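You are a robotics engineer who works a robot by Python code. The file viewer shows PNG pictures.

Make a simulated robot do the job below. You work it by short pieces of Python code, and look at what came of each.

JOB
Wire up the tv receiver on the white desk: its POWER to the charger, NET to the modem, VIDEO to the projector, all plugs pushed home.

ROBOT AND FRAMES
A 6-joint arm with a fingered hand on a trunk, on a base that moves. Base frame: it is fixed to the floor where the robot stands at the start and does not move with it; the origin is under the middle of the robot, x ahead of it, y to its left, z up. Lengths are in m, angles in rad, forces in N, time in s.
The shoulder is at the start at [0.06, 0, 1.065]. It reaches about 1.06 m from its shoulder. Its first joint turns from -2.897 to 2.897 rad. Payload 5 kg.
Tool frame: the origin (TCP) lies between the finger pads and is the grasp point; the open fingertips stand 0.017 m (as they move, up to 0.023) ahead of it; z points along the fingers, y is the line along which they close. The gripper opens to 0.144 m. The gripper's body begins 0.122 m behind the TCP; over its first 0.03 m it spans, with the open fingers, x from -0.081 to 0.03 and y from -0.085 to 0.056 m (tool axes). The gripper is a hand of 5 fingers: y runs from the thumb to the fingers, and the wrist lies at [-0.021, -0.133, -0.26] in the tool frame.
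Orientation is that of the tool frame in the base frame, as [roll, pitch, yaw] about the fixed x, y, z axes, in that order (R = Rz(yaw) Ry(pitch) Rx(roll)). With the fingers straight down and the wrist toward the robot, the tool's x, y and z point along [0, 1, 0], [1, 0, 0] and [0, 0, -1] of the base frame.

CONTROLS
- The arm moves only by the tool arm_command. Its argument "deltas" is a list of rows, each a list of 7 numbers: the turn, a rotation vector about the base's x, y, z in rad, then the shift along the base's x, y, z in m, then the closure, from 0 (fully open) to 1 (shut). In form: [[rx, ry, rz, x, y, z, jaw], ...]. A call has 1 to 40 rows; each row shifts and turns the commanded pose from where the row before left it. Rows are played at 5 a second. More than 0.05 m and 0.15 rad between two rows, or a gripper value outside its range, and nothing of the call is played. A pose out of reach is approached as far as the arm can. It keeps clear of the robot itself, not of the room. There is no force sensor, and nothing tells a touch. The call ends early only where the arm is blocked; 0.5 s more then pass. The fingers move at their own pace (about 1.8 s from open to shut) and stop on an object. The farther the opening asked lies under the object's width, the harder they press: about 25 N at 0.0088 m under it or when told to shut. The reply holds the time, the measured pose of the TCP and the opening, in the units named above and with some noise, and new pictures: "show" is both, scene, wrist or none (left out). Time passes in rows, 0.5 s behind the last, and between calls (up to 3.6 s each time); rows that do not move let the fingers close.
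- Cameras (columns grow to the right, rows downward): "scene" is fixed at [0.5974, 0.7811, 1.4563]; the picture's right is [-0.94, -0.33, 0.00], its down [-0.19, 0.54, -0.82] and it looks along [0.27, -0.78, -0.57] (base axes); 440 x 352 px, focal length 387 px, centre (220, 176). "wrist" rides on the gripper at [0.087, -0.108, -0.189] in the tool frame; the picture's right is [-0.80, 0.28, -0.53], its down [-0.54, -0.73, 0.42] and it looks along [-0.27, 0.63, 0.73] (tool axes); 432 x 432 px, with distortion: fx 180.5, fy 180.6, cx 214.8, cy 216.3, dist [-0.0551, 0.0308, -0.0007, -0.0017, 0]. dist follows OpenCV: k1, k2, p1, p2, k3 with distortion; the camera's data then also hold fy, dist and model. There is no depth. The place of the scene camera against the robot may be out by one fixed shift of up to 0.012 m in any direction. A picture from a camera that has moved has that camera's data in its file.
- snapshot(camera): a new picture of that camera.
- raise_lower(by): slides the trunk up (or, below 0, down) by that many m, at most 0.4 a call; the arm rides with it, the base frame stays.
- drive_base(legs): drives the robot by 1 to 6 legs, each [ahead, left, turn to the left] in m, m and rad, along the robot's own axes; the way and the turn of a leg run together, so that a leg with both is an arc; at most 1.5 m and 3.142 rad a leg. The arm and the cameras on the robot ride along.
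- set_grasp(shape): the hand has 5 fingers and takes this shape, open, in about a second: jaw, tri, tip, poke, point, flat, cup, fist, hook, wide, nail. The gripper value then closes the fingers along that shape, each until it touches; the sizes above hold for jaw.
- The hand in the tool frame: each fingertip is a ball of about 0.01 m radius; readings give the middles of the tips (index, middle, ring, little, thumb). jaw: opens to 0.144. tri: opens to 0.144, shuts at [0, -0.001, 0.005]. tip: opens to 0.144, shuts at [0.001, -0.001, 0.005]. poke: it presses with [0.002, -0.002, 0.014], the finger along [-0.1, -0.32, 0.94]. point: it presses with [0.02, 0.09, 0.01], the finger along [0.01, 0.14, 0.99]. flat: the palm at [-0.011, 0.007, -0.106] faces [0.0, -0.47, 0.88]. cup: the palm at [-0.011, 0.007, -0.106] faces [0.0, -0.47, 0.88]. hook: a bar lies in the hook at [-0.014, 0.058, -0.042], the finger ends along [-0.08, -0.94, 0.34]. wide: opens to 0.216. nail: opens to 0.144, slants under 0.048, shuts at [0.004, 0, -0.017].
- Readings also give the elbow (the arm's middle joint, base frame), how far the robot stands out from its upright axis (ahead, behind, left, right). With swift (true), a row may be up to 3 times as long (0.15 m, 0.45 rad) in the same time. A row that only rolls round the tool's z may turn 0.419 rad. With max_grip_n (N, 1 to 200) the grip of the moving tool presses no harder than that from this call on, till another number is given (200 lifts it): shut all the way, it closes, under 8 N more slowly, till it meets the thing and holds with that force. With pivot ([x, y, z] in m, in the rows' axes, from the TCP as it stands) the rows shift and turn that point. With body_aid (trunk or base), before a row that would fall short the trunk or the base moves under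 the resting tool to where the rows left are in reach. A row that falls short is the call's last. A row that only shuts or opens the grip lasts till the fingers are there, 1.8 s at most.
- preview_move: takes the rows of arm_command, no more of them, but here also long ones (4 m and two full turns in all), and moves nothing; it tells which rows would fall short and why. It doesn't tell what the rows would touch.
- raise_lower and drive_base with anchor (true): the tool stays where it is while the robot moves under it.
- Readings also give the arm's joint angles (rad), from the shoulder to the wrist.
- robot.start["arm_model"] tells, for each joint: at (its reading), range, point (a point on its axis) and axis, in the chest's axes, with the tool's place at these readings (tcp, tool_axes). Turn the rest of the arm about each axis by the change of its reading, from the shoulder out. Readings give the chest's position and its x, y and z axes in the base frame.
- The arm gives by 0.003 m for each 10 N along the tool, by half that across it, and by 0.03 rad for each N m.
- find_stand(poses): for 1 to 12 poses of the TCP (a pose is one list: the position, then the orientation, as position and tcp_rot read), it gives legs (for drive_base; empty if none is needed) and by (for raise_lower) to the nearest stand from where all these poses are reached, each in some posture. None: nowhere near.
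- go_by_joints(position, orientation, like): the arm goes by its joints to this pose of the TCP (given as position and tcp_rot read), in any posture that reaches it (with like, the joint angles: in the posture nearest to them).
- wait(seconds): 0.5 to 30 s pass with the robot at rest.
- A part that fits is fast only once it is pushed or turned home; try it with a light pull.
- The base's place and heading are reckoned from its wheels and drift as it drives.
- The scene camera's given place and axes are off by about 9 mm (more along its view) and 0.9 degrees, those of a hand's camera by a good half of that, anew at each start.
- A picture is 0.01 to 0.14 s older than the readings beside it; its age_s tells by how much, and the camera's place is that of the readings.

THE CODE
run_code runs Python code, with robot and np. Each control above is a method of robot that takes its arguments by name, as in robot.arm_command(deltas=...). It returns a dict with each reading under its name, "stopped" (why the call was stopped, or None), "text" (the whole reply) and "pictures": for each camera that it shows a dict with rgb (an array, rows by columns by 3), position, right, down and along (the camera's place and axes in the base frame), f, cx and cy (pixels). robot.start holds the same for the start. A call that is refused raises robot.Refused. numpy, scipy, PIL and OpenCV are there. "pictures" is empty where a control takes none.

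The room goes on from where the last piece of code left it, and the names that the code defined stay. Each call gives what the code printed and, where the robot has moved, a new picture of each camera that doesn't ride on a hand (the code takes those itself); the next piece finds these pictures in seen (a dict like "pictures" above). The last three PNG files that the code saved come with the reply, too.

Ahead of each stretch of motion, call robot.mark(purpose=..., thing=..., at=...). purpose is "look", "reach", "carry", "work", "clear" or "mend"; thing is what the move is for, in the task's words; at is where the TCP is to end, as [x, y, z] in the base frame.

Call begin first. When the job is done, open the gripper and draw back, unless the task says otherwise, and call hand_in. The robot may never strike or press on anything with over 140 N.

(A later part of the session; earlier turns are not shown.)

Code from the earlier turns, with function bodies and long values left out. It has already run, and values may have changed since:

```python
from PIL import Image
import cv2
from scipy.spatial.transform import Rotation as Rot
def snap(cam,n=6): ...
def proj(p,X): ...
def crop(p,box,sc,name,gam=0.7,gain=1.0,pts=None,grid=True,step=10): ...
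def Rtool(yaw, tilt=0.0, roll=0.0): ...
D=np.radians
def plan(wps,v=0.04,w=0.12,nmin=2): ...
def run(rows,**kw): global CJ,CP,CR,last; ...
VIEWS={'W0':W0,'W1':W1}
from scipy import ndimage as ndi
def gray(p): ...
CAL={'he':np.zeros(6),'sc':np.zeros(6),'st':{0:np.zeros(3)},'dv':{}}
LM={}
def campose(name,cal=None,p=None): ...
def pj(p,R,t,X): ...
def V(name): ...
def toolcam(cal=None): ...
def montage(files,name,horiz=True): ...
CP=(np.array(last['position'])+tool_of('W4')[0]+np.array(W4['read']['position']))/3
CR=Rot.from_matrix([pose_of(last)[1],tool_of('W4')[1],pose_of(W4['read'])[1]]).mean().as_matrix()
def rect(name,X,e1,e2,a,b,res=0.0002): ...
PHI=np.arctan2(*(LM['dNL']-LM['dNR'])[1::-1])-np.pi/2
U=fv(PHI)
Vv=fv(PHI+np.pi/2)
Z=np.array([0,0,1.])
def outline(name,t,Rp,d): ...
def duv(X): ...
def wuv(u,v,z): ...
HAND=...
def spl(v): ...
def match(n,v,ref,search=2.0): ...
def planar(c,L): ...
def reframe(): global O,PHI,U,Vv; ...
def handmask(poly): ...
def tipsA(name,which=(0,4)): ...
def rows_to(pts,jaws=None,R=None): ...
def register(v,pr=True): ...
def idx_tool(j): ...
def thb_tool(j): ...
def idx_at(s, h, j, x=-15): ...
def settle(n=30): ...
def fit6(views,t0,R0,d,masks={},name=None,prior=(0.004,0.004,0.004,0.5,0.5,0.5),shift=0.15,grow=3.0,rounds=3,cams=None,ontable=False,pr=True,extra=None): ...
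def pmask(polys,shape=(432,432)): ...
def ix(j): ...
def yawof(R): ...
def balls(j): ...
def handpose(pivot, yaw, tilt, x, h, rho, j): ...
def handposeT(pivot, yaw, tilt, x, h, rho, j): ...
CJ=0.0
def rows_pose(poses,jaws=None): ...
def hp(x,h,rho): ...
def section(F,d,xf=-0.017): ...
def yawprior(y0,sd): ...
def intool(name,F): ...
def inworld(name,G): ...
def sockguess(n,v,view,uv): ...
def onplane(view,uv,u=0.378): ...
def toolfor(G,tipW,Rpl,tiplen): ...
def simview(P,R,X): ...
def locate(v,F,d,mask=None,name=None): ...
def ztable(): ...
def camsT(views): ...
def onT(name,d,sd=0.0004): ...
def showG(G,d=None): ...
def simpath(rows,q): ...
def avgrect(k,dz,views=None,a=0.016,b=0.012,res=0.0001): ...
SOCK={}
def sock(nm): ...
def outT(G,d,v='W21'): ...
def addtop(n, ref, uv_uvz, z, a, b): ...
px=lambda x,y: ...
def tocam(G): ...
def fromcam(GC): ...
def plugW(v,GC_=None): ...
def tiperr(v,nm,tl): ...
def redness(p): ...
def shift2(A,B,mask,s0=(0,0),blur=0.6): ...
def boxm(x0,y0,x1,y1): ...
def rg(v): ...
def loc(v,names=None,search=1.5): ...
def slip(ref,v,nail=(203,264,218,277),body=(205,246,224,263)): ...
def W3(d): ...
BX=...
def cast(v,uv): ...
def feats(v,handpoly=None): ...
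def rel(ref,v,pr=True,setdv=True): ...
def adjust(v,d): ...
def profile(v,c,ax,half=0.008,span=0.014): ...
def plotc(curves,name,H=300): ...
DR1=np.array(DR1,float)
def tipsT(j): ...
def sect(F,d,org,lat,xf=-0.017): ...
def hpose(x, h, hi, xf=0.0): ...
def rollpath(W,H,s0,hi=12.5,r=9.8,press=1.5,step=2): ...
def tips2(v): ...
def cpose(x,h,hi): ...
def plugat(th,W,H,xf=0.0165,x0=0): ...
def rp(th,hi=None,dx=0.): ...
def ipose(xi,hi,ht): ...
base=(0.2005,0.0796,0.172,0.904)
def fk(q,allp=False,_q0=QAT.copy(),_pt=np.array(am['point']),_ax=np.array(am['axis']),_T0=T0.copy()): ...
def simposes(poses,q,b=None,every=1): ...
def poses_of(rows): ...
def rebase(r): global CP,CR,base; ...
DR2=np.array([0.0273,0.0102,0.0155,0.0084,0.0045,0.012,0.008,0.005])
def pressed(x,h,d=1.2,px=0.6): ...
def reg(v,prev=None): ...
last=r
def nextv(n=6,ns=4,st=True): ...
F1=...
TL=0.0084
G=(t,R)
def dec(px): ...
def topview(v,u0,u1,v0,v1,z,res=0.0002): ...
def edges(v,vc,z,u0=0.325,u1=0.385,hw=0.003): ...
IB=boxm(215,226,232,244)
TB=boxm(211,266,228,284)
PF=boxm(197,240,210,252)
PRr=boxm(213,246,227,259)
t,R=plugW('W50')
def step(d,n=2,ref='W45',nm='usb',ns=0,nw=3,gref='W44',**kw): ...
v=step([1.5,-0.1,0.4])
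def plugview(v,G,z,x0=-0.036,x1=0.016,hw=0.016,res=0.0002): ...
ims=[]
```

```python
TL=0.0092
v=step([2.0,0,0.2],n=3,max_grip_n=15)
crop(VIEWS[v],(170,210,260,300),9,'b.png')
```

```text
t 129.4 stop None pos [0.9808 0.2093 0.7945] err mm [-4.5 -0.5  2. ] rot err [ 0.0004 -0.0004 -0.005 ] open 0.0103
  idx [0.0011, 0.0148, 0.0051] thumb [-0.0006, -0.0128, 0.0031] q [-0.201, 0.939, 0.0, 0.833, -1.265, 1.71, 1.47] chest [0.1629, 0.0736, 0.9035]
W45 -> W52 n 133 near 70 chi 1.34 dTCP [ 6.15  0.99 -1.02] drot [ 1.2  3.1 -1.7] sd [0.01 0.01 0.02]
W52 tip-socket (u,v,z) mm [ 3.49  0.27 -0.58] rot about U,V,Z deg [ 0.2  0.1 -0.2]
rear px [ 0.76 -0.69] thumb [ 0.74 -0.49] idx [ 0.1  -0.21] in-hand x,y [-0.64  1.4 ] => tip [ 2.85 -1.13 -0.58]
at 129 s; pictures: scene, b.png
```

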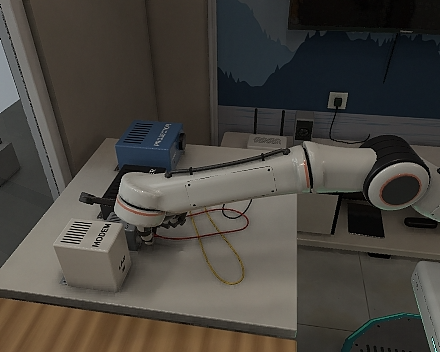

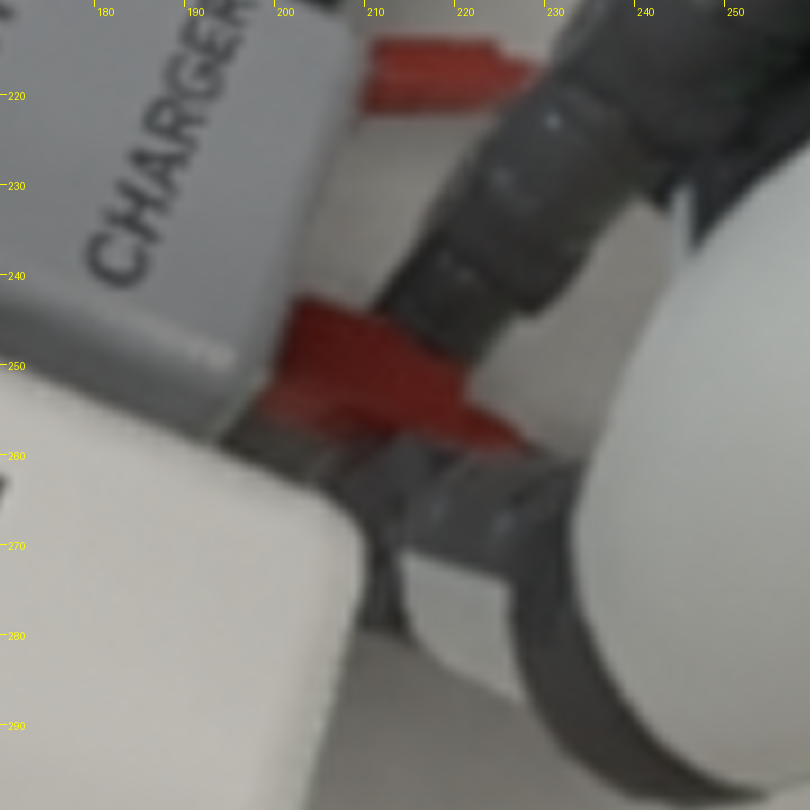

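```python
out=[]
for v in VIEWS:
    try:
        R,t=campose(v)
    except Exception as e: continue
    X=sock('usb');uv=pj(VIEWS[v],R,t,np.array([X,X+0.001*Vv,X+0.001*Z]))
    h,w=VIEWS[v]['rgb'].shape[:2]
    if (X-t)@R[:,2]>0 and 5<uv[0,0]<w-5 and 5<uv[0,1]<h-5 and duv(t)[0]<0.378:
        sv=np.linalg.svd(uv[1:]-uv[0])[1];hid=cv2.pointPolygonTest(HAND,tuple(map(float,uv[0])),True) if v[0]=='W' else -99
        out.append((v,sv.round(2),np.linalg.norm(uv[1:]-uv[0],axis=1).round(2),round(hid)))
for o in sorted(out,key=lambda o:-o[1].prod())[:25]: print(o)
```

```text
('W21', array([1.21, 0.56]), array([1.17, 0.63]), -119)
('W27', array([1.12, 0.28]), array([1.12, 0.28]), -113)
('W15', array([0.54, 0.52]), array([0.54, 0.53]), -56)
('W16', array([0.53, 0.51]), array([0.52, 0.51]), -52)
('W37', array([0.52, 0.5 ]), array([0.5 , 0.52]), -67)
('W17', array([0.51, 0.5 ]), array([0.5, 0.5]), -52)
('W38', array([0.5 , 0.46]), array([0.46, 0.5 ]), -59)
('W6', array([0.44, 0.44]), array([0.44, 0.44]), -37)
('W7', array([0.45, 0.43]), array([0.45, 0.43]), -34)
('W39', array([0.45, 0.42]), array([0.42, 0.45]), -48)
('W18', array([0.43, 0.43]), array([0.43, 0.43]), -42)
('W19', array([0.43, 0.43]), array([0.43, 0.43]), -42)
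('W10', array([0.44, 0.42]), array([0.44, 0.42]), -46)
('W8', array([0.43, 0.42]), array([0.43, 0.42]), -47)
('W14', array([0.42, 0.42]), array([0.42, 0.42]), -45)
('W8b', array([0.43, 0.41]), array([0.43, 0.41]), -46)
('W9', array([0.42, 0.41]), array([0.42, 0.41]), -46)
('W20', array([0.42, 0.41]), array([0.42, 0.41]), -40)
('W13', array([0.41, 0.41]), array([0.41, 0.41]), -44)
('W12', array([0.41, 0.4 ]), array([0.4 , 0.41]), -44)
('W1', array([0.65, 0.25]), array([0.54, 0.43]), -245)
('W11', array([0.4, 0.4]), array([0.4, 0.4]), -43)
('W42', array([0.4, 0.4]), array([0.4, 0.4]), -43)
('Wx', array([0.4, 0.4]), array([0.4, 0.4]), -42)
('Wy', array([0.4, 0.4]), array([0.4, 0.4]), -42)
at 129 s; pictures: none, as the robot has not moved
```

```python
def bestviews(nm,k=6):
    out=[]
    for v in VIEWS:
        try: R,t=campose(v)
        except Exception as e: continue
        X=sock(nm);uv=pj(VIEWS[v],R,t,np.array([X,X+0.001*Vv,X+0.001*Z]));h,w=VIEWS[v]['rgb'].shape[:2]
        if (X-t)@R[:,2]>0 and 5<uv[0,0]<w-5 and 5<uv[0,1]<h-5 and duv(t)[0]<0.378:
            sv=np.linalg.svd(uv[1:]-uv[0])[1];hid=cv2.pointPolygonTest(HAND,tuple(map(float,uv[0])),True) if v[0]=='W' else -99
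            if hid<-5: out.append((sv.prod(),v))
    return [v for s,v in sorted(out)[::-1][:k]]
rows=[]
for nm in ['lan','usb','pow','net','vid','pvid']:
    vs=bestviews(nm);print(nm,vs,[duv(campose(v)[1]).round(2).tolist() for v in vs[:2]])
    ims=[rect(v,sock(nm),-Vv,Z,0.016,0.011,0.00015) for v in vs]
    ims=[np.clip(i/np.percentile(i,99),0,1)**0.6*255 for i in ims]
    rows.append(np.hstack([np.pad(i,((0,2),(0,2),(0,0))) for i in ims]))
Image.fromarray(np.vstack(rows).astype(np.uint8)).save('a.png')
```

```text
lan ['W15', 'W16', 'W37', 'W17', 'W38', 'W44'] [[0.05, 0.54, 1.01], [0.04, 0.54, 1.0]]
usb ['W21', 'W27', 'W15', 'W16', 'W37', 'W17'] [[0.26, 0.56, 0.97], [0.3, 0.51, 1.03]]
pow ['W15', 'W16', 'W37', 'W21', 'W17', 'W38'] [[0.05, 0.54, 1.01], [0.04, 0.54, 1.0]]
net ['W15', 'W37', 'W16', 'W7', 'W6', 'W17'] [[0.05, 0.54, 1.01], [-0.0, 0.54, 1.02]]
vid ['W7', 'W6', 'W15', 'W37', 'W16', 'W10'] [[-0.01, 0.48, 0.99], [-0.03, 0.48, 0.99]]
pvid ['W7', 'W6', 'W14', 'W10', 'W13', 'W37'] [[-0.01, 0.48, 0.99], [-0.03, 0.48, 0.99]]
at 129 s; pictures: a.png
```

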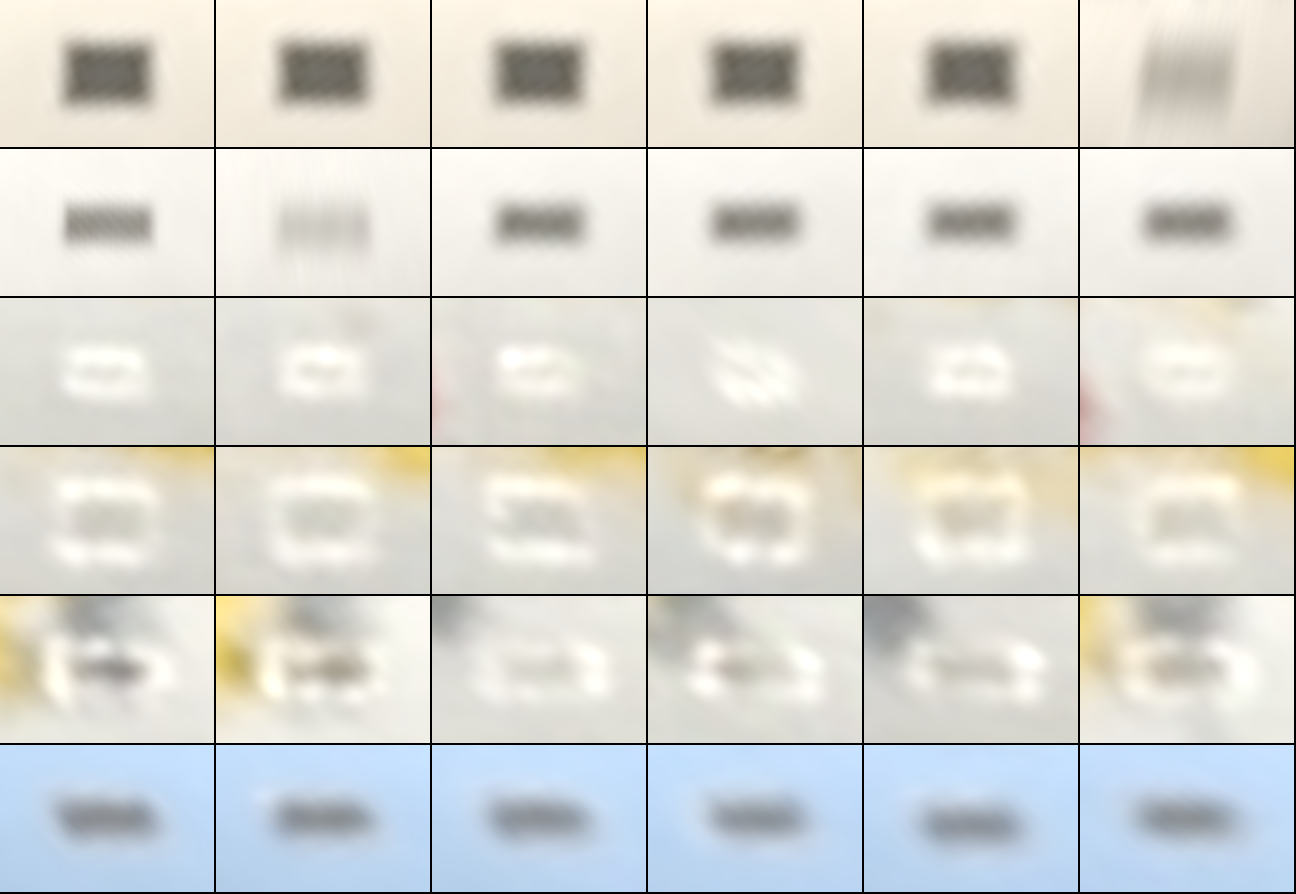

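```python
v=step([1.6,0.3,0.0],n=3,max_grip_n=22)
crop(VIEWS[v],(170,210,260,300),9,'b.png')
```

```text
t 130.1 stop None pos [0.9822 0.2082 0.7931] err mm [-4.6 -2.2  0.6] rot err [-0.0011  0.0024 -0.0081] open 0.0099
  idx [0.0023, 0.0145, 0.0064] thumb [-0.001, -0.0116, 0.0025] q [-0.201, 0.951, 0.0, 0.813, -1.271, 1.721, 1.463] chest [0.1627, 0.0734, 0.9035]
W45 -> W53 n 128 near 70 chi 1.37 dTCP [ 7.61  0.75 -1.43] drot [ 0.7  3.7 -4.5] sd [0.02 0.01 0.02]
W53 tip-socket (u,v,z) mm [ 4.95 -0.06 -1.  ] rot about U,V,Z deg [ 0.2  0.2 -0.4]
rear px [ 0.66 -1.43] thumb [ 1.57 -0.79] idx [-1.07 -0.65] in-hand x,y [-0.15  2.25] => tip [ 4.8  -2.31 -1.  ]
at 130 s; pictures: scene, b.png
```

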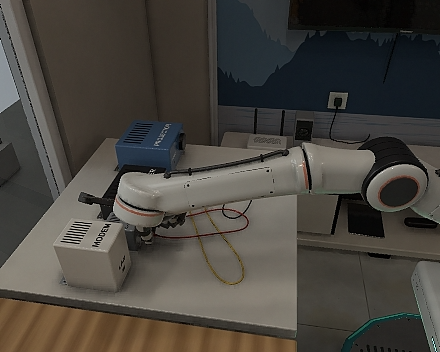

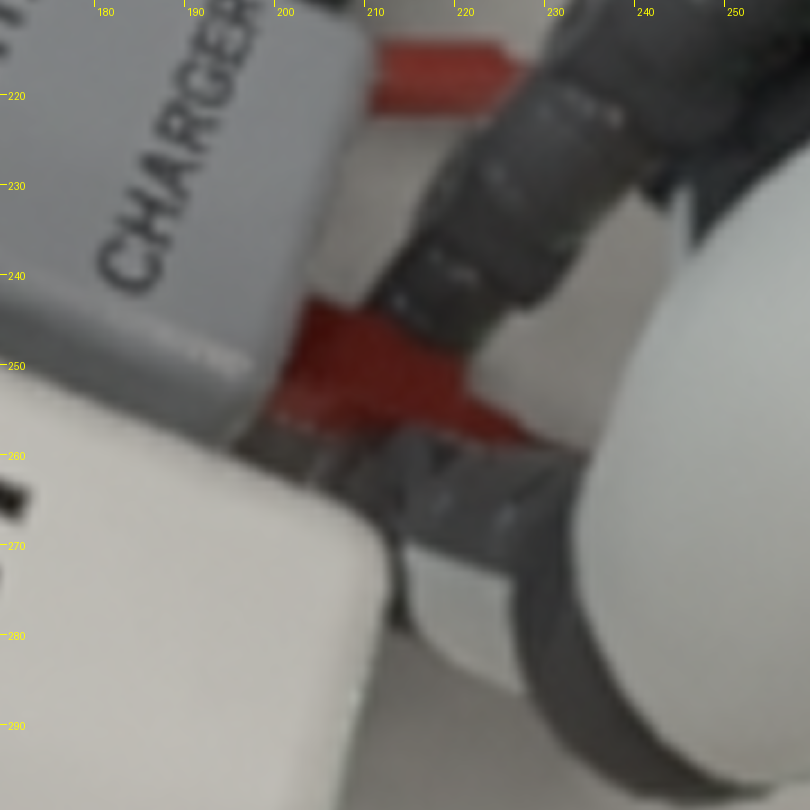

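```python
def rearedge(v,vc,z,u0=0.325,u1=0.385):
    I,us,vs=topview(v,u0,u1,vc-0.016,vc+0.016,z);return I
ims=[]
for w in ['W46','W49','W50','W51','W52','W53']:
    I=rearedge(w,0.4859,0.7939+DR2[1]/2);I=np.clip(I/255,0,1)**0.5*255
    I=cv2.resize(I.astype(np.float32),None,fx=2,fy=2,interpolation=cv2.INTER_CUBIC)
    for u in [0.340,0.345,0.350,0.370,0.378]: I[::4,int((u-0.325)/0.0001)]=[0,255,0]
    for vv in [-0.00775,0,0.00775]: I[int((0.016-vv)/0.0001),::4]=[0,255,255]
    ims.append(I)
Image.fromarray(np.clip(np.vstack([np.hstack(ims[:2]),np.hstack(ims[2:4]),np.hstack(ims[4:])]),0,255).astype(np.uint8)).save('a.png')
```

```text
at 130 s; pictures: a.png
```

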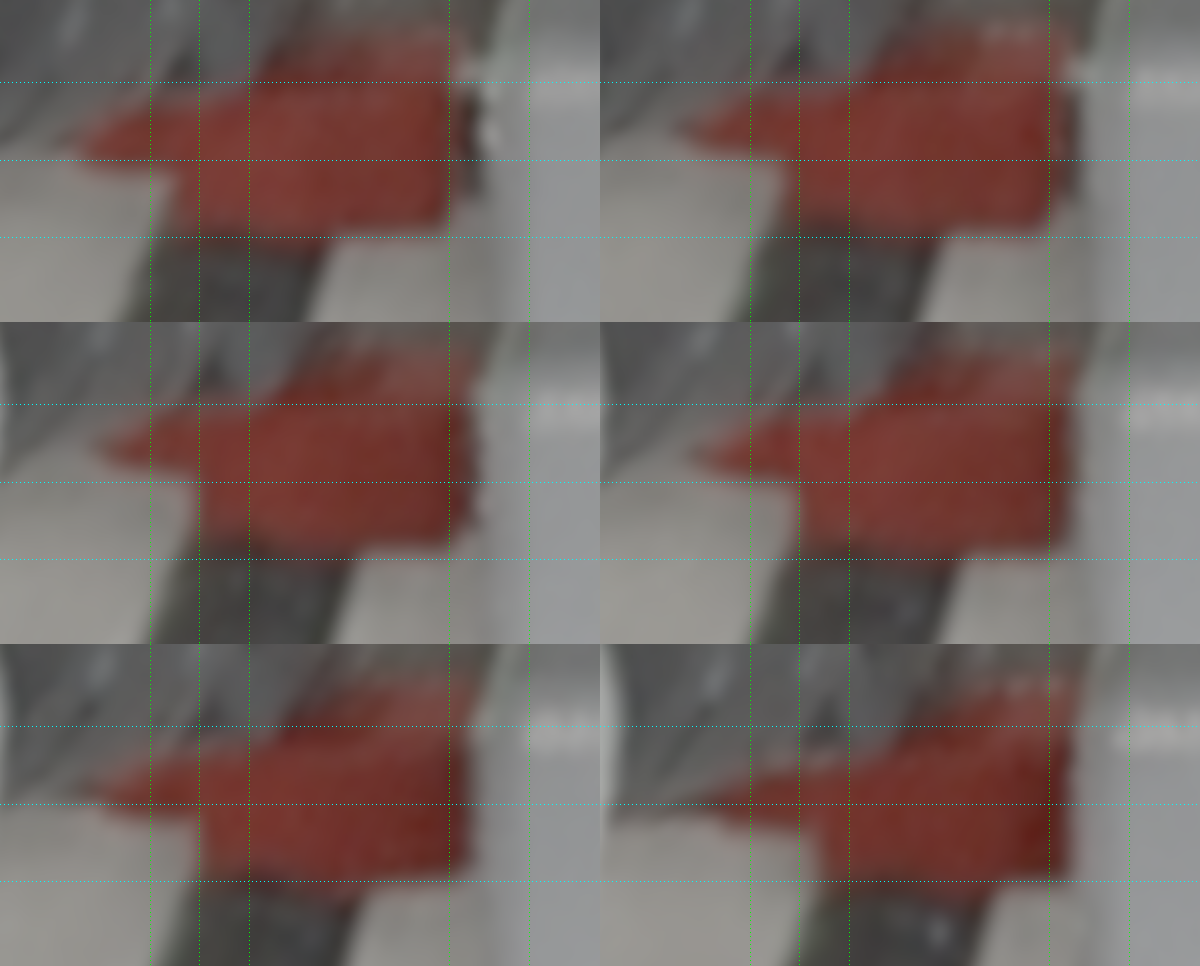

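```python
def tops(ws,vc,z,us=(0.340,0.345,0.350,0.370,0.378),hw=0.00775,name='a.png',u0=0.325,gam=0.5):
    ims=[]
    for w in ws:
        I=topview(w,u0,u0+0.06,vc-0.016,vc+0.016,z)[0];I=np.clip(I/255,0,1)**gam*255
        I=cv2.resize(I.astype(np.float32),None,fx=2,fy=2,interpolation=cv2.INTER_CUBIC)
        for u in us: I[::4,int((u-u0)/0.0001)]=[0,255,0]
        for vv in [-hw,0,hw]: I[int((0.016-vv)/0.0001),::4]=[0,255,255]
        ims.append(I)
    if len(ims)%2: ims.append(ims[0]*0)
    Image.fromarray(np.clip(np.vstack([np.hstack(ims[i:i+2]) for i in range(0,len(ims),2)]),0,255).astype(np.uint8)).save(name)
v=step([2.5,1.4,0.2],n=3)
tops(['W53',v],0.4859,0.799)
```

```text
t 131.0 stop None pos [0.9847 0.2091 0.7932] err mm [-4.3 -3.2  0.5] rot err [-0.0001  0.0026 -0.01  ] open 0.0099
  idx [0.0023, 0.0145, 0.0064] thumb [-0.001, -0.0116, 0.0025] q [-0.201, 0.962, 0.0, 0.794, -1.272, 1.731, 1.452] chest [0.1625, 0.0734, 0.9035]
W45 -> W54 n 123 near 67 chi 1.58 dTCP [ 8.73  0.81 -1.42] drot [ 1.3  5.  -6.3] sd [0.02 0.01 0.02]
W54 tip-socket (u,v,z) mm [ 6.06 -0.05 -1.04] rot about U,V,Z deg [ 0.2  0.3 -0.5]
rear px [ 1.28 -1.31] thumb [ 2.56 -0.19] idx [-0.8  -0.62] in-hand x,y [-1.    2.55] => tip [ 5.06 -2.6  -1.04]
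at 131 s; pictures: scene, a.png
```

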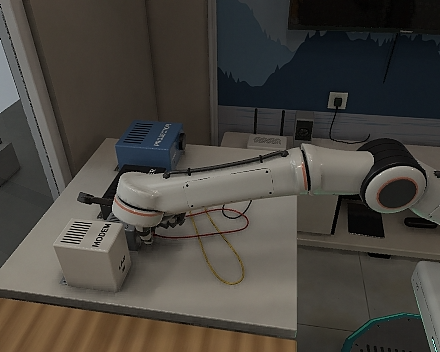

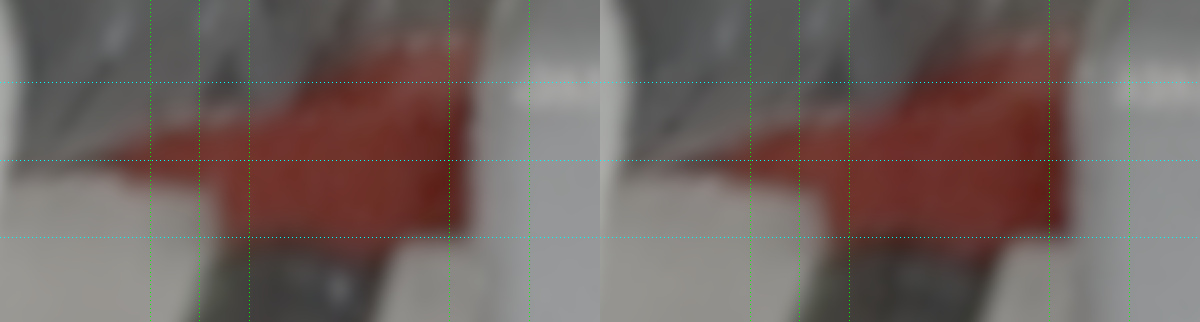

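```python
v=step([-3.5,-0.6,0.0],n=3,max_grip_n=10)
tops(['W54',v],0.4859,0.799)
crop(VIEWS[v],(170,210,260,300),9,'b.png')
```

```text
t 132.0 stop None pos [0.9834 0.2099 0.7954] err mm [-2.3 -1.1  2.7] rot err [-0.0006 -0.0005 -0.0041] open 0.009
  idx [0.0011, 0.016, 0.0059] thumb [0.001, -0.0135, 0.0028] q [-0.202, 0.951, 0.0, 0.812, -1.271, 1.719, 1.461] chest [0.1629, 0.0736, 0.9035]
W45 -> W55 n 127 near 70 chi 1.47 dTCP [ 8.29  2.56 -0.96] drot [ 0.5  2.9 -1.4] sd [0.02 0.01 0.02]
W55 tip-socket (u,v,z) mm [ 5.63  1.85 -0.51] rot about U,V,Z deg [ 0.2  0.1 -0.2]
rear px [ 0.49 -0.94] thumb [ 1.58 -0.18] idx [-0.05 -0.04] in-hand x,y [-0.17  1.52] => tip [ 5.46  0.33 -0.51]
at 132 s; pictures: scene, a.png, b.png
```

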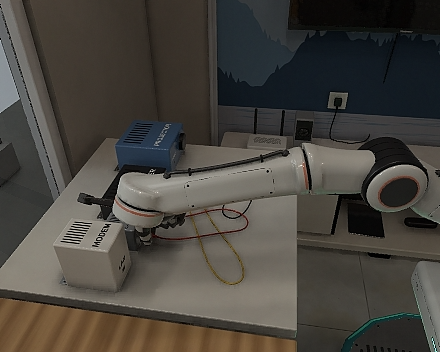

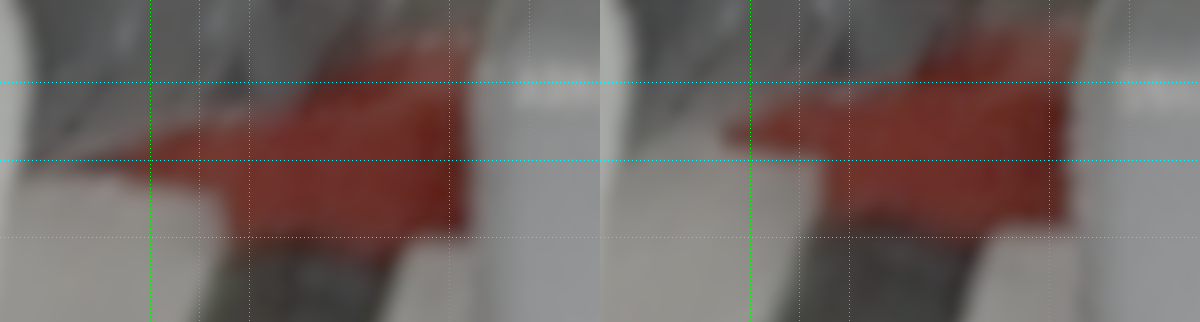

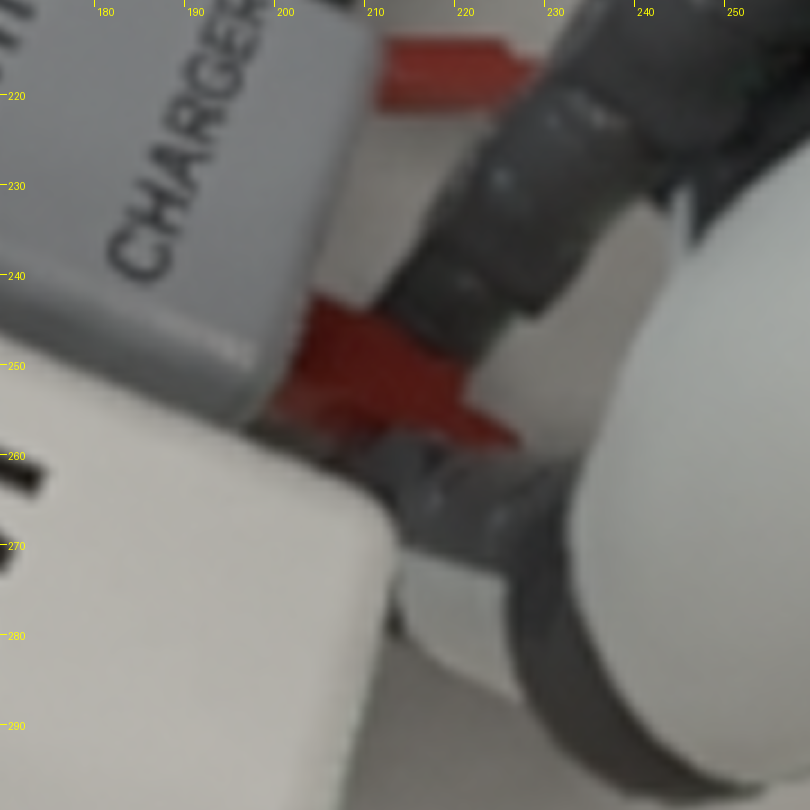

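```python
v=step([3.0,0.5,0.0],n=3,max_grip_n=12)
tops(['W55',v],0.4859,0.799)
```

```text
t 133.1 stop None pos [0.9859 0.2106 0.7944] err mm [-2.7 -1.5  1.7] rot err [-0.0006 -0.0005 -0.0041] open 0.0096
  idx [0.0006, 0.0154, 0.0063] thumb [0.0034, -0.0134, 0.0036] q [-0.201, 0.965, 0.0, 0.784, -1.274, 1.73, 1.447] chest [0.1631, 0.0736, 0.9035]
W45 -> W56 n 119 near 70 chi 1.45 dTCP [11.93  2.67 -0.63] drot [ 0.7  2.9 -0.4] sd [0.02 0.01 0.02]
W56 tip-socket (u,v,z) mm [ 9.27  1.99 -0.18] rot about U,V,Z deg [ 0.2  0.1 -0.2]
rear px [ 0.87 -0.7 ] thumb [-8.51 -7.73] idx [-0.27  0.15] in-hand x,y [-0.78  1.5 ] => tip [ 8.49  0.49 -0.18]
at 133 s; pictures: scene, a.png
```

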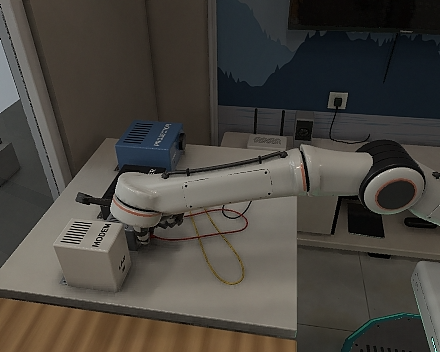

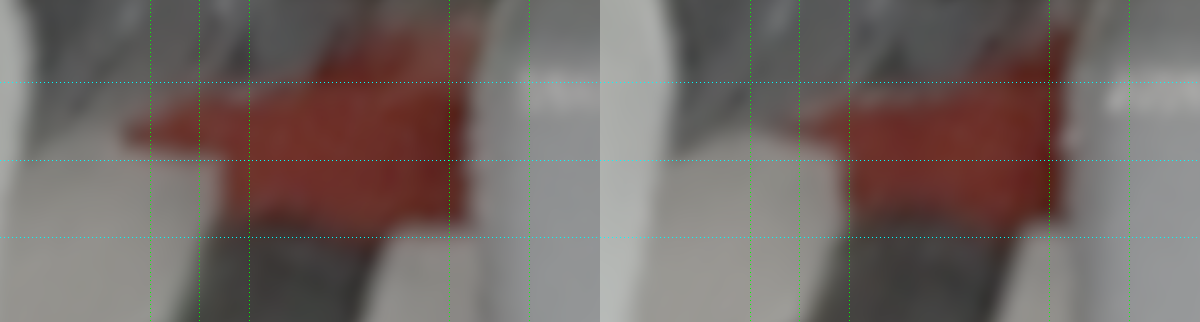

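```python
crop(VIEWS['W55'],(185,225,245,285),10,'a1.png',gam=0.5);crop(VIEWS['W56'],(185,225,245,285),10,'a2.png',gam=0.5);montage(['a1.png','a2.png'],'a.png')
VIEWS['S56']=snap('scene',3)
crop(VIEWS['S50'],(119,211,179,256),10,'a1.png',gam=0.6)
crop(VIEWS['S56'],(119,211,179,256),10,'a2.png',gam=0.6)
montage(['a1.png','a2.png'],'b.png')
```

```text
at 133 s; pictures: a.png, b.png
```

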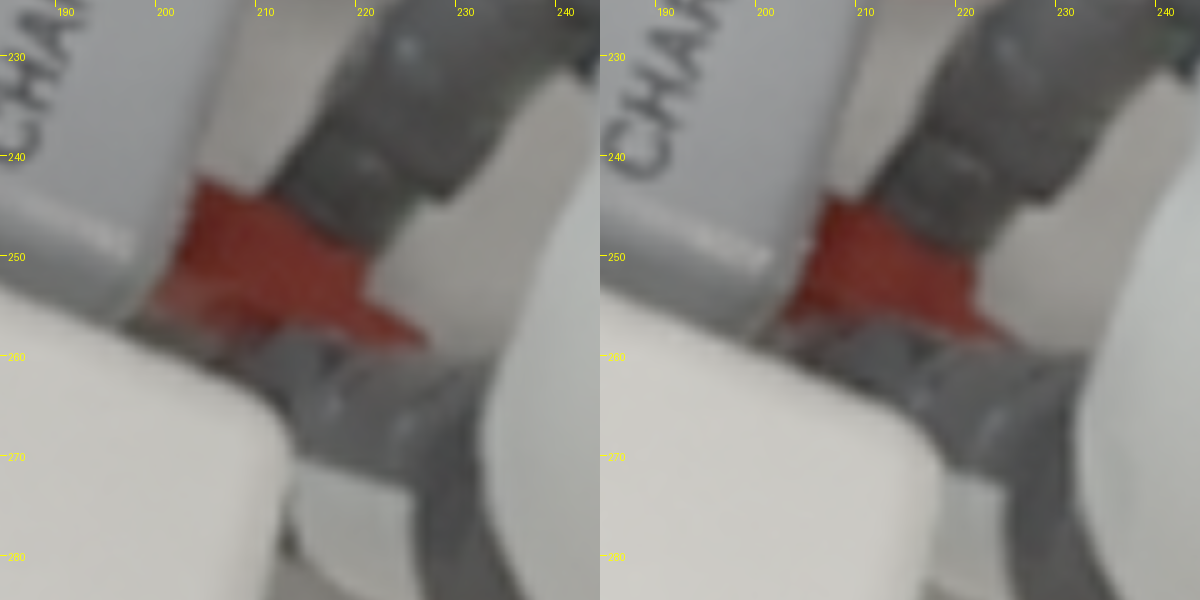

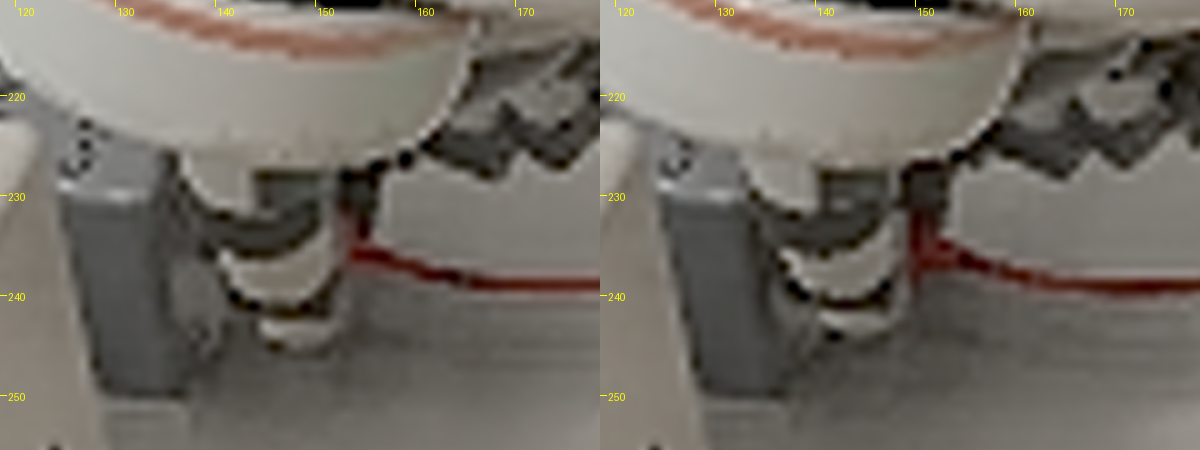

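```python
def rearu(v,vc,z,vs_=(-0.0055,-0.002),u0=0.335,u1=0.365):
    I,us,vs=topview(v,u0,u1,vc-0.016,vc+0.016,z);Rd=(I[...,0]-I[...,1])
    pr=Rd[(vs-vc>vs_[0])&(vs-vc<vs_[1])].mean(0);lev=np.median(pr[pr>0.7*pr.max()]);bg=pr[:10].mean();h=(lev+bg)/2
    i=np.where(pr>h)[0].min();return round((us[i]-0.0002*(pr[i]-h)/(pr[i]-pr[i-1]))*1000,2)
v=step([2.6,0.0,0.0],n=3,max_grip_n=15)
tops(['W56',v],0.4859,0.799)
print([(w,rearu(w,0.4859,0.799)) for w in ['W46','W47','W48','W49','W50','W51','W52','W55','W56',v]])
```

```text
t 134.0 stop None pos [0.9887 0.212  0.7931] err mm [-2.4 -0.5  0.4] rot err [-0.0011  0.0024 -0.0051] open 0.0111
  idx [0.0008, 0.0141, 0.005] thumb [0.0023, -0.0124, 0.0034] q [-0.201, 0.979, 0.0, 0.763, -1.276, 1.742, 1.436] chest [0.1628, 0.0735, 0.9035]
W45 -> W57 n 118 near 68 chi 1.53 dTCP [13.16  2.37 -1.55] drot [ 1.4  4.3 -3.2] sd [0.02 0.01 0.02]
W57 tip-socket (u,v,z) mm [10.5   1.6  -1.14] rot about U,V,Z deg [ 0.2  0.2 -0.3]
rear px [ 1.76 -0.22] thumb [-5.94 -6.7 ] idx [-0.13 -0.03] in-hand x,y [-2.15  1.54] => tip [ 8.35  0.06 -1.14]
[('W46', np.float64(342.23)), ('W47', np.float64(342.5)), ('W48', np.float64(341.42)), ('W49', np.float64(343.36)), ('W50', np.float64(344.44)), ('W51', np.float64(344.31)), ('W52', np.float64(344.4)), ('W55', np.float64(346.77)), ('W56', np.float64(348.96)), ('W57', np.float64(348.69))]
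at 134 s; pictures: scene, a.png
```

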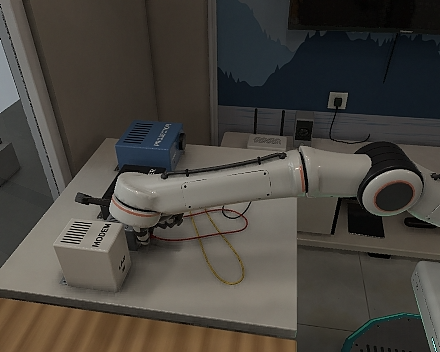

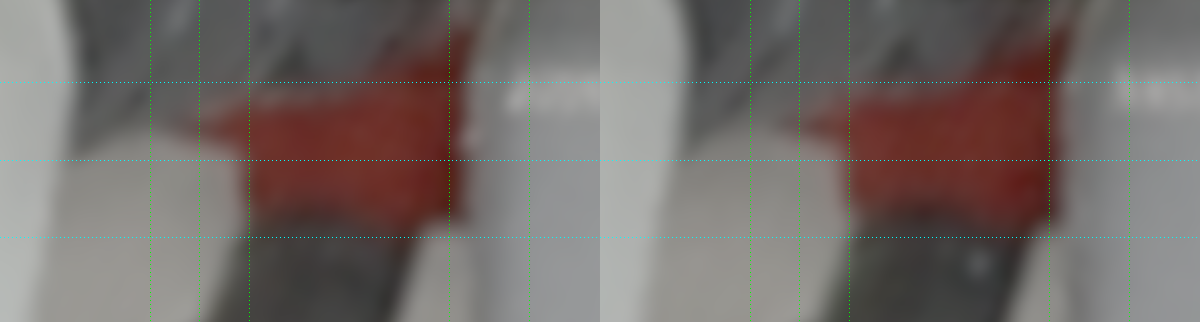

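```python
robot.mark(purpose='work',thing='light pull on the red USB plug in the charger',at=(CP-0.0035*U).tolist())
v=step([-3.8,-0.5,0.0],n=3,max_grip_n=8)
tops(['W57',v],0.4859,0.799)
print([(w,rearu(w,0.4859,0.799)) for w in ['W56','W57',v]])
```

```text
t 135.0 stop None pos [0.9864 0.2106 0.7944] err mm [-1.1 -0.8  1.7] rot err [-0.0011 -0.0037 -0.0053] open 0.0081
  idx [0.0027, 0.0157, 0.0059] thumb [0.0018, -0.0126, 0.0031] q [-0.202, 0.96, 0.0, 0.792, -1.272, 1.723, 1.454] chest [0.1633, 0.0736, 0.9035]
W45 -> W58 n 119 near 70 chi 1.44 dTCP [12.02  2.43 -0.06] drot [ 0.4 -0.4  0.5] sd [0.02 0.01 0.02]
W58 tip-socket (u,v,z) mm [9.37 1.78 0.49] rot about U,V,Z deg [ 0.2 -0.1 -0.1]
rear px [ 0.68 -0.52] thumb [-10.22  -7.7 ] idx [-0.79  0.62] in-hand x,y [-0.62  1.13] => tip [8.75 0.65 0.49]
[('W56', np.float64(348.96)), ('W57', np.float64(348.69)), ('W58', np.float64(348.74))]
at 135 s; pictures: scene, a.png
```

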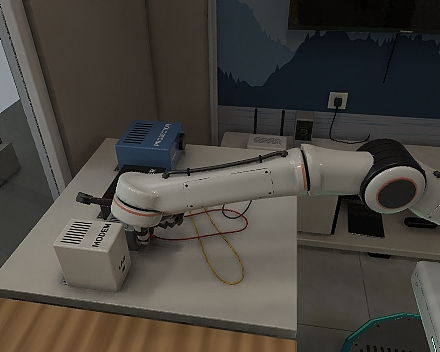

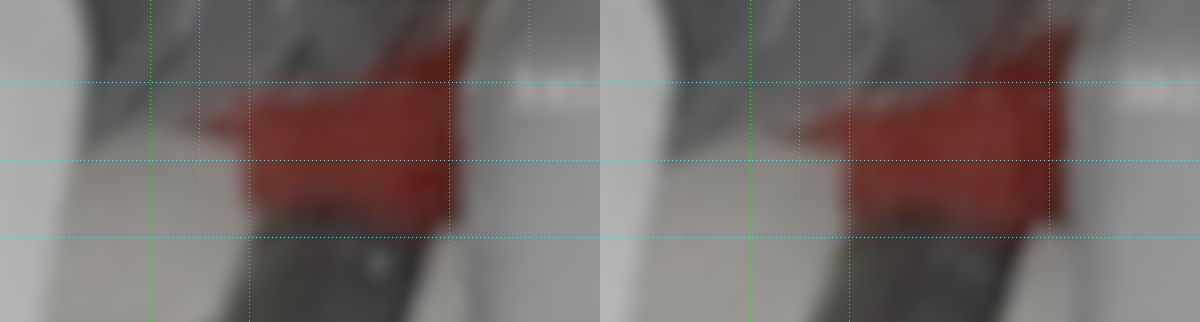

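```python
import linecache
ks=[k for k in linecache.cache if not k.endswith('.py')]
print(len(ks),ks[:3],ks[-3:])
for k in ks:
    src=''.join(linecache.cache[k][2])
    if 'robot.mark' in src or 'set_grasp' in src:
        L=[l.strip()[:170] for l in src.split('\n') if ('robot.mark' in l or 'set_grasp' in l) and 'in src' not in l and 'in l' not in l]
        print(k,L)
```

```text
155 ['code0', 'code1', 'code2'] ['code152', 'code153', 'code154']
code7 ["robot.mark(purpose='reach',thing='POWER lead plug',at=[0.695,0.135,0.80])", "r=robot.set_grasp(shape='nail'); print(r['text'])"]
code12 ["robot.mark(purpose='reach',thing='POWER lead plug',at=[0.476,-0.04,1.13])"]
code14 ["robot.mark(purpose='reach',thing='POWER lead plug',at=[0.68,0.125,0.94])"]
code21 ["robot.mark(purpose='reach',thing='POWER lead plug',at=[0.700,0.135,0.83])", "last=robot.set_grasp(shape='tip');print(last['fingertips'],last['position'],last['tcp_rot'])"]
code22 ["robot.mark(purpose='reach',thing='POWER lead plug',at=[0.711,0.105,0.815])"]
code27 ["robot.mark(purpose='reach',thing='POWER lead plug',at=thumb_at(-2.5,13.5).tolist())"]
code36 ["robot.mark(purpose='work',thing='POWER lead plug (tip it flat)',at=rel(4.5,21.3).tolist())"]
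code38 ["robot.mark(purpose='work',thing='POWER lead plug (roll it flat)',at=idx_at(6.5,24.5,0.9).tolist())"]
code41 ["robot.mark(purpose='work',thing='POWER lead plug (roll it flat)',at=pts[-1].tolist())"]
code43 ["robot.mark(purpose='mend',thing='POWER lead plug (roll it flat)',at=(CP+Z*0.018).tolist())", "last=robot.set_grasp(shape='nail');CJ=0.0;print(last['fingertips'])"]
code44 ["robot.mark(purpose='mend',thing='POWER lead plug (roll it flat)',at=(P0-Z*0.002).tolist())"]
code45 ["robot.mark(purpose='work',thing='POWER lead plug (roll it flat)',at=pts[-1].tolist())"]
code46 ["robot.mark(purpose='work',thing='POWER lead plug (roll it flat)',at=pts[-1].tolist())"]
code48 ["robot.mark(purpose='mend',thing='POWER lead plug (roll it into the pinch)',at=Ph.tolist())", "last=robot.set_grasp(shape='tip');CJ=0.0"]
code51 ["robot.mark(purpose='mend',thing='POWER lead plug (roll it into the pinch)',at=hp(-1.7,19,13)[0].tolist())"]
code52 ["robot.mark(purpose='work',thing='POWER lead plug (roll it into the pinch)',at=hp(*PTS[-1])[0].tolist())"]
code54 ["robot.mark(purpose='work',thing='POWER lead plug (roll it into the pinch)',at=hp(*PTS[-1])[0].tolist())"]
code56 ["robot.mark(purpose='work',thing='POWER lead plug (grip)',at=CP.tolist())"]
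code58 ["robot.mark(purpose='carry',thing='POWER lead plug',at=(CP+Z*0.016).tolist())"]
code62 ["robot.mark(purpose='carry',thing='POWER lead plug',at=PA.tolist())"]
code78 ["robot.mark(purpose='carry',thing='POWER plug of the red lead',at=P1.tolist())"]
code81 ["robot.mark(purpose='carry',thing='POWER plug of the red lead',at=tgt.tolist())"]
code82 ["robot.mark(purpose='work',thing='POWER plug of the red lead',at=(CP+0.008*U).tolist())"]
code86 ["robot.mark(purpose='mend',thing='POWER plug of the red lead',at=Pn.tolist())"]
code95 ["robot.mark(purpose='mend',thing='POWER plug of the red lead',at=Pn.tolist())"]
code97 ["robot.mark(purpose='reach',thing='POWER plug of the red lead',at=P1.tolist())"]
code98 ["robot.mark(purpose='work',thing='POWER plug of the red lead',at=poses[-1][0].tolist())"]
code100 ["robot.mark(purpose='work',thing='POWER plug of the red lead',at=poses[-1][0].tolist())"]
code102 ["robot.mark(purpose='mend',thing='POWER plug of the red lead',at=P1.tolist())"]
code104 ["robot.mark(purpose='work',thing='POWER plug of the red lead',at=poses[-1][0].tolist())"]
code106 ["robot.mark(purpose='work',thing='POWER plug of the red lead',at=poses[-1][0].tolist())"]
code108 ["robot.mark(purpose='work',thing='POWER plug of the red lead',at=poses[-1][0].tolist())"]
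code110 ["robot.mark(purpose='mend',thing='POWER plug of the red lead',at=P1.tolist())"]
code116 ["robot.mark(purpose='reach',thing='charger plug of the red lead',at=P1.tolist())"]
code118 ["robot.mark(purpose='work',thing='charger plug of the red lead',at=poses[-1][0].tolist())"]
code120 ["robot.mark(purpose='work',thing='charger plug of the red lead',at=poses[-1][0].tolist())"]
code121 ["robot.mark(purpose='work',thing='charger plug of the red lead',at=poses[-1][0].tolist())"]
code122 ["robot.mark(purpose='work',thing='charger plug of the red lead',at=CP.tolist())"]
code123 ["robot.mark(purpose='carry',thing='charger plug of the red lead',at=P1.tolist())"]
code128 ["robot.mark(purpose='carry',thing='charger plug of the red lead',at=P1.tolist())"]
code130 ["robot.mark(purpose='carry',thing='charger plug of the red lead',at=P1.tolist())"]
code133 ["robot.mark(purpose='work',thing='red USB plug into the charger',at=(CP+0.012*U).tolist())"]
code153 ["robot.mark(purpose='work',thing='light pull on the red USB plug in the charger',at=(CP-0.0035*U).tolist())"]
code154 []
at 135 s; pictures: none, as the robot has not moved
```

```python
print(F1[0],duv(F1[0]),np.degrees(Rot.from_matrix(F1[1]).as_euler('xyz')),DR1*1000,np.degrees(PHI))
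print('yel',duv(LM['yel1']),duv(LM['yel2']),'black',duv(np.array([0.817,-0.224,0.77])),duv(np.array([0.777,-0.222,0.77])))
print(base,last['joint angles'],last['chest position'])
print(robot.start['arm_model'])
```

```text
[1.01038242 0.13305168 0.76903271] [0.36567027 0.40973724 0.76903271] [-2.13406677  0.3617088  38.24702902] [27.43638447 10.         12.          6.6         2.5         8.3         8.          5.        ] 10.628041262500073
yel [0.30732854 0.26134946 0.76906451] [0.27157247 0.24414851 0.7702974 ] black [0.10975339 0.0944767  0.77      ] [0.07080845 0.10381968 0.77      ]
(0.16040000000000001, 0.0732, 0.174, 0.9032) [-0.202, 0.96, 0.0, 0.792, -1.272, 1.723, 1.454] [0.1633, 0.0736, 0.9035]
{'at': [1.00391, 0.27541, 0.0, 1.63572, 0.36024, 1.12818, -1.62665], 'range': [[-2.86234, 2.86234], [-1.46608, 2.05949], [0.0, 0.0], [0.03491, 2.56563], [-2.86234, 2.86234], [-2.86234, 2.86234], [-3.00197, 3.00197]], 'point': [[0.0595, 0.0007, -0.1714], [0.0594, 0.0009, 0.0003], [0.0749, -0.0234, 0.1024], [0.1311, -0.1118, 0.3302], [0.2046, -0.2272, 0.3234], [0.3459, -0.4491, 0.2305], [0.388, -0.4492, 0.1746]], 'axis': [[0.0005, -0.0008, -1.0], [0.8436, 0.537, 0.0], [0.0, 0.0, 0.0], [0.8436, 0.537, 0.0], [0.5064, -0.7954, -0.3329], [0.9914, -0.0484, 0.1214], [0.6022, -0.0008, -0.7984]], 'slides': [False, False, False, False, False, False, False], 'tcp': [0.4793, -0.428, -0.0297], 'tool_axes': [[0.0002, 1.0, -0.0008], [1.0, -0.0002, 0.0005], [0.0005, -0.0008, -1.0]]}
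at 135 s; pictures: none, as the robot has not moved
```

```python
robot.mark(purpose='clear',thing='red USB plug in the charger',at=(CP+Z*0.03).tolist())
Ph=wuv(0.345,0.4018,0.806);Rh=Rtool(PHI+D(10),D(22))
c=duv(CP);print(c)
rows=[[0,0,0,0,0,0,0.84]]
CJ=0.84
rows2=plan([(wuv(c[0]-0.004,c[1],c[2]+0.022),CR,0.84,0.012),(wuv(0.341,0.455,0.828),Rtool(PHI+D(4),D(16)),0.84,0.022),(Ph,Rh,0.84,0.02)],w=0.08)
print(len(rows2));simposes(poses_of(rows2),last['joint angles'],every=3)
run(rows,max_grip_n=8)
robot.mark(purpose='reach',thing='POWER plug of the red lead',at=Ph.tolist())
run(rows2)
v=nextv(6,6);CAL['dv'][v]=CAL['dv']['W58'].copy();register(v)
crop(VIEWS[v],(130,200,280,350),7,'a.png',gam=0.6,pts=outline(v,*F1[:2],DR1))
crop(VIEWS['S'+v[1:]],(115,190,205,262),12,'b.png',gam=0.6)
```

```text
[0.35759752 0.49092245 0.79267106]
8
   [0.357 0.491 0.799] [-0.2   0.98  0.    0.76 -1.28  1.74  1.43] 0.0
   [0.343 0.465 0.827] [-0.14  0.76  0.    1.06 -1.15  1.46  1.54] 0.0
   [0.342 0.411 0.813] [-0.04  0.62  0.    1.35 -1.07  1.05  1.7 ] 0.0
   [0.345 0.402 0.806] [-0.02  0.62  0.    1.37 -1.07  0.99  1.73] 0.0
t 136.5 stop None pos [0.986  0.211  0.7944] err mm [-1.5 -0.4  1.7] rot err [-0.0011 -0.0037 -0.0033] open 0.0243
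  idx [0.0015, 0.0224, 0.0059] thumb [0.0, -0.0215, 0.004] q [-0.202, 0.96, 0.0, 0.794, -1.272, 1.723, 1.454] chest [0.1632, 0.0737, 0.9035]
t 138.6 stop None pos [0.9899 0.1185 0.8099] err mm [-1.6 -2.9  3.9] rot err [-0.0002  0.002  -0.0038] open 0.0243
  idx [0.0015, 0.0224, 0.0059] thumb [0.0, -0.0215, 0.004] q [-0.019, 0.6, 0.0, 1.384, -1.075, 0.995, 1.726] chest [0.163, 0.0733, 0.9035]
W59 n 11 rms 0.023 dv [-0.3  1.2  0.6 -0.1  0.   0.6] TCP [0.9896 0.1183 0.8103] vs cmd [-1.9 -3.2  4.3] [-0.0011  0.0022 -0.0017]
at 139 s; pictures: scene, a.png, b.png
```

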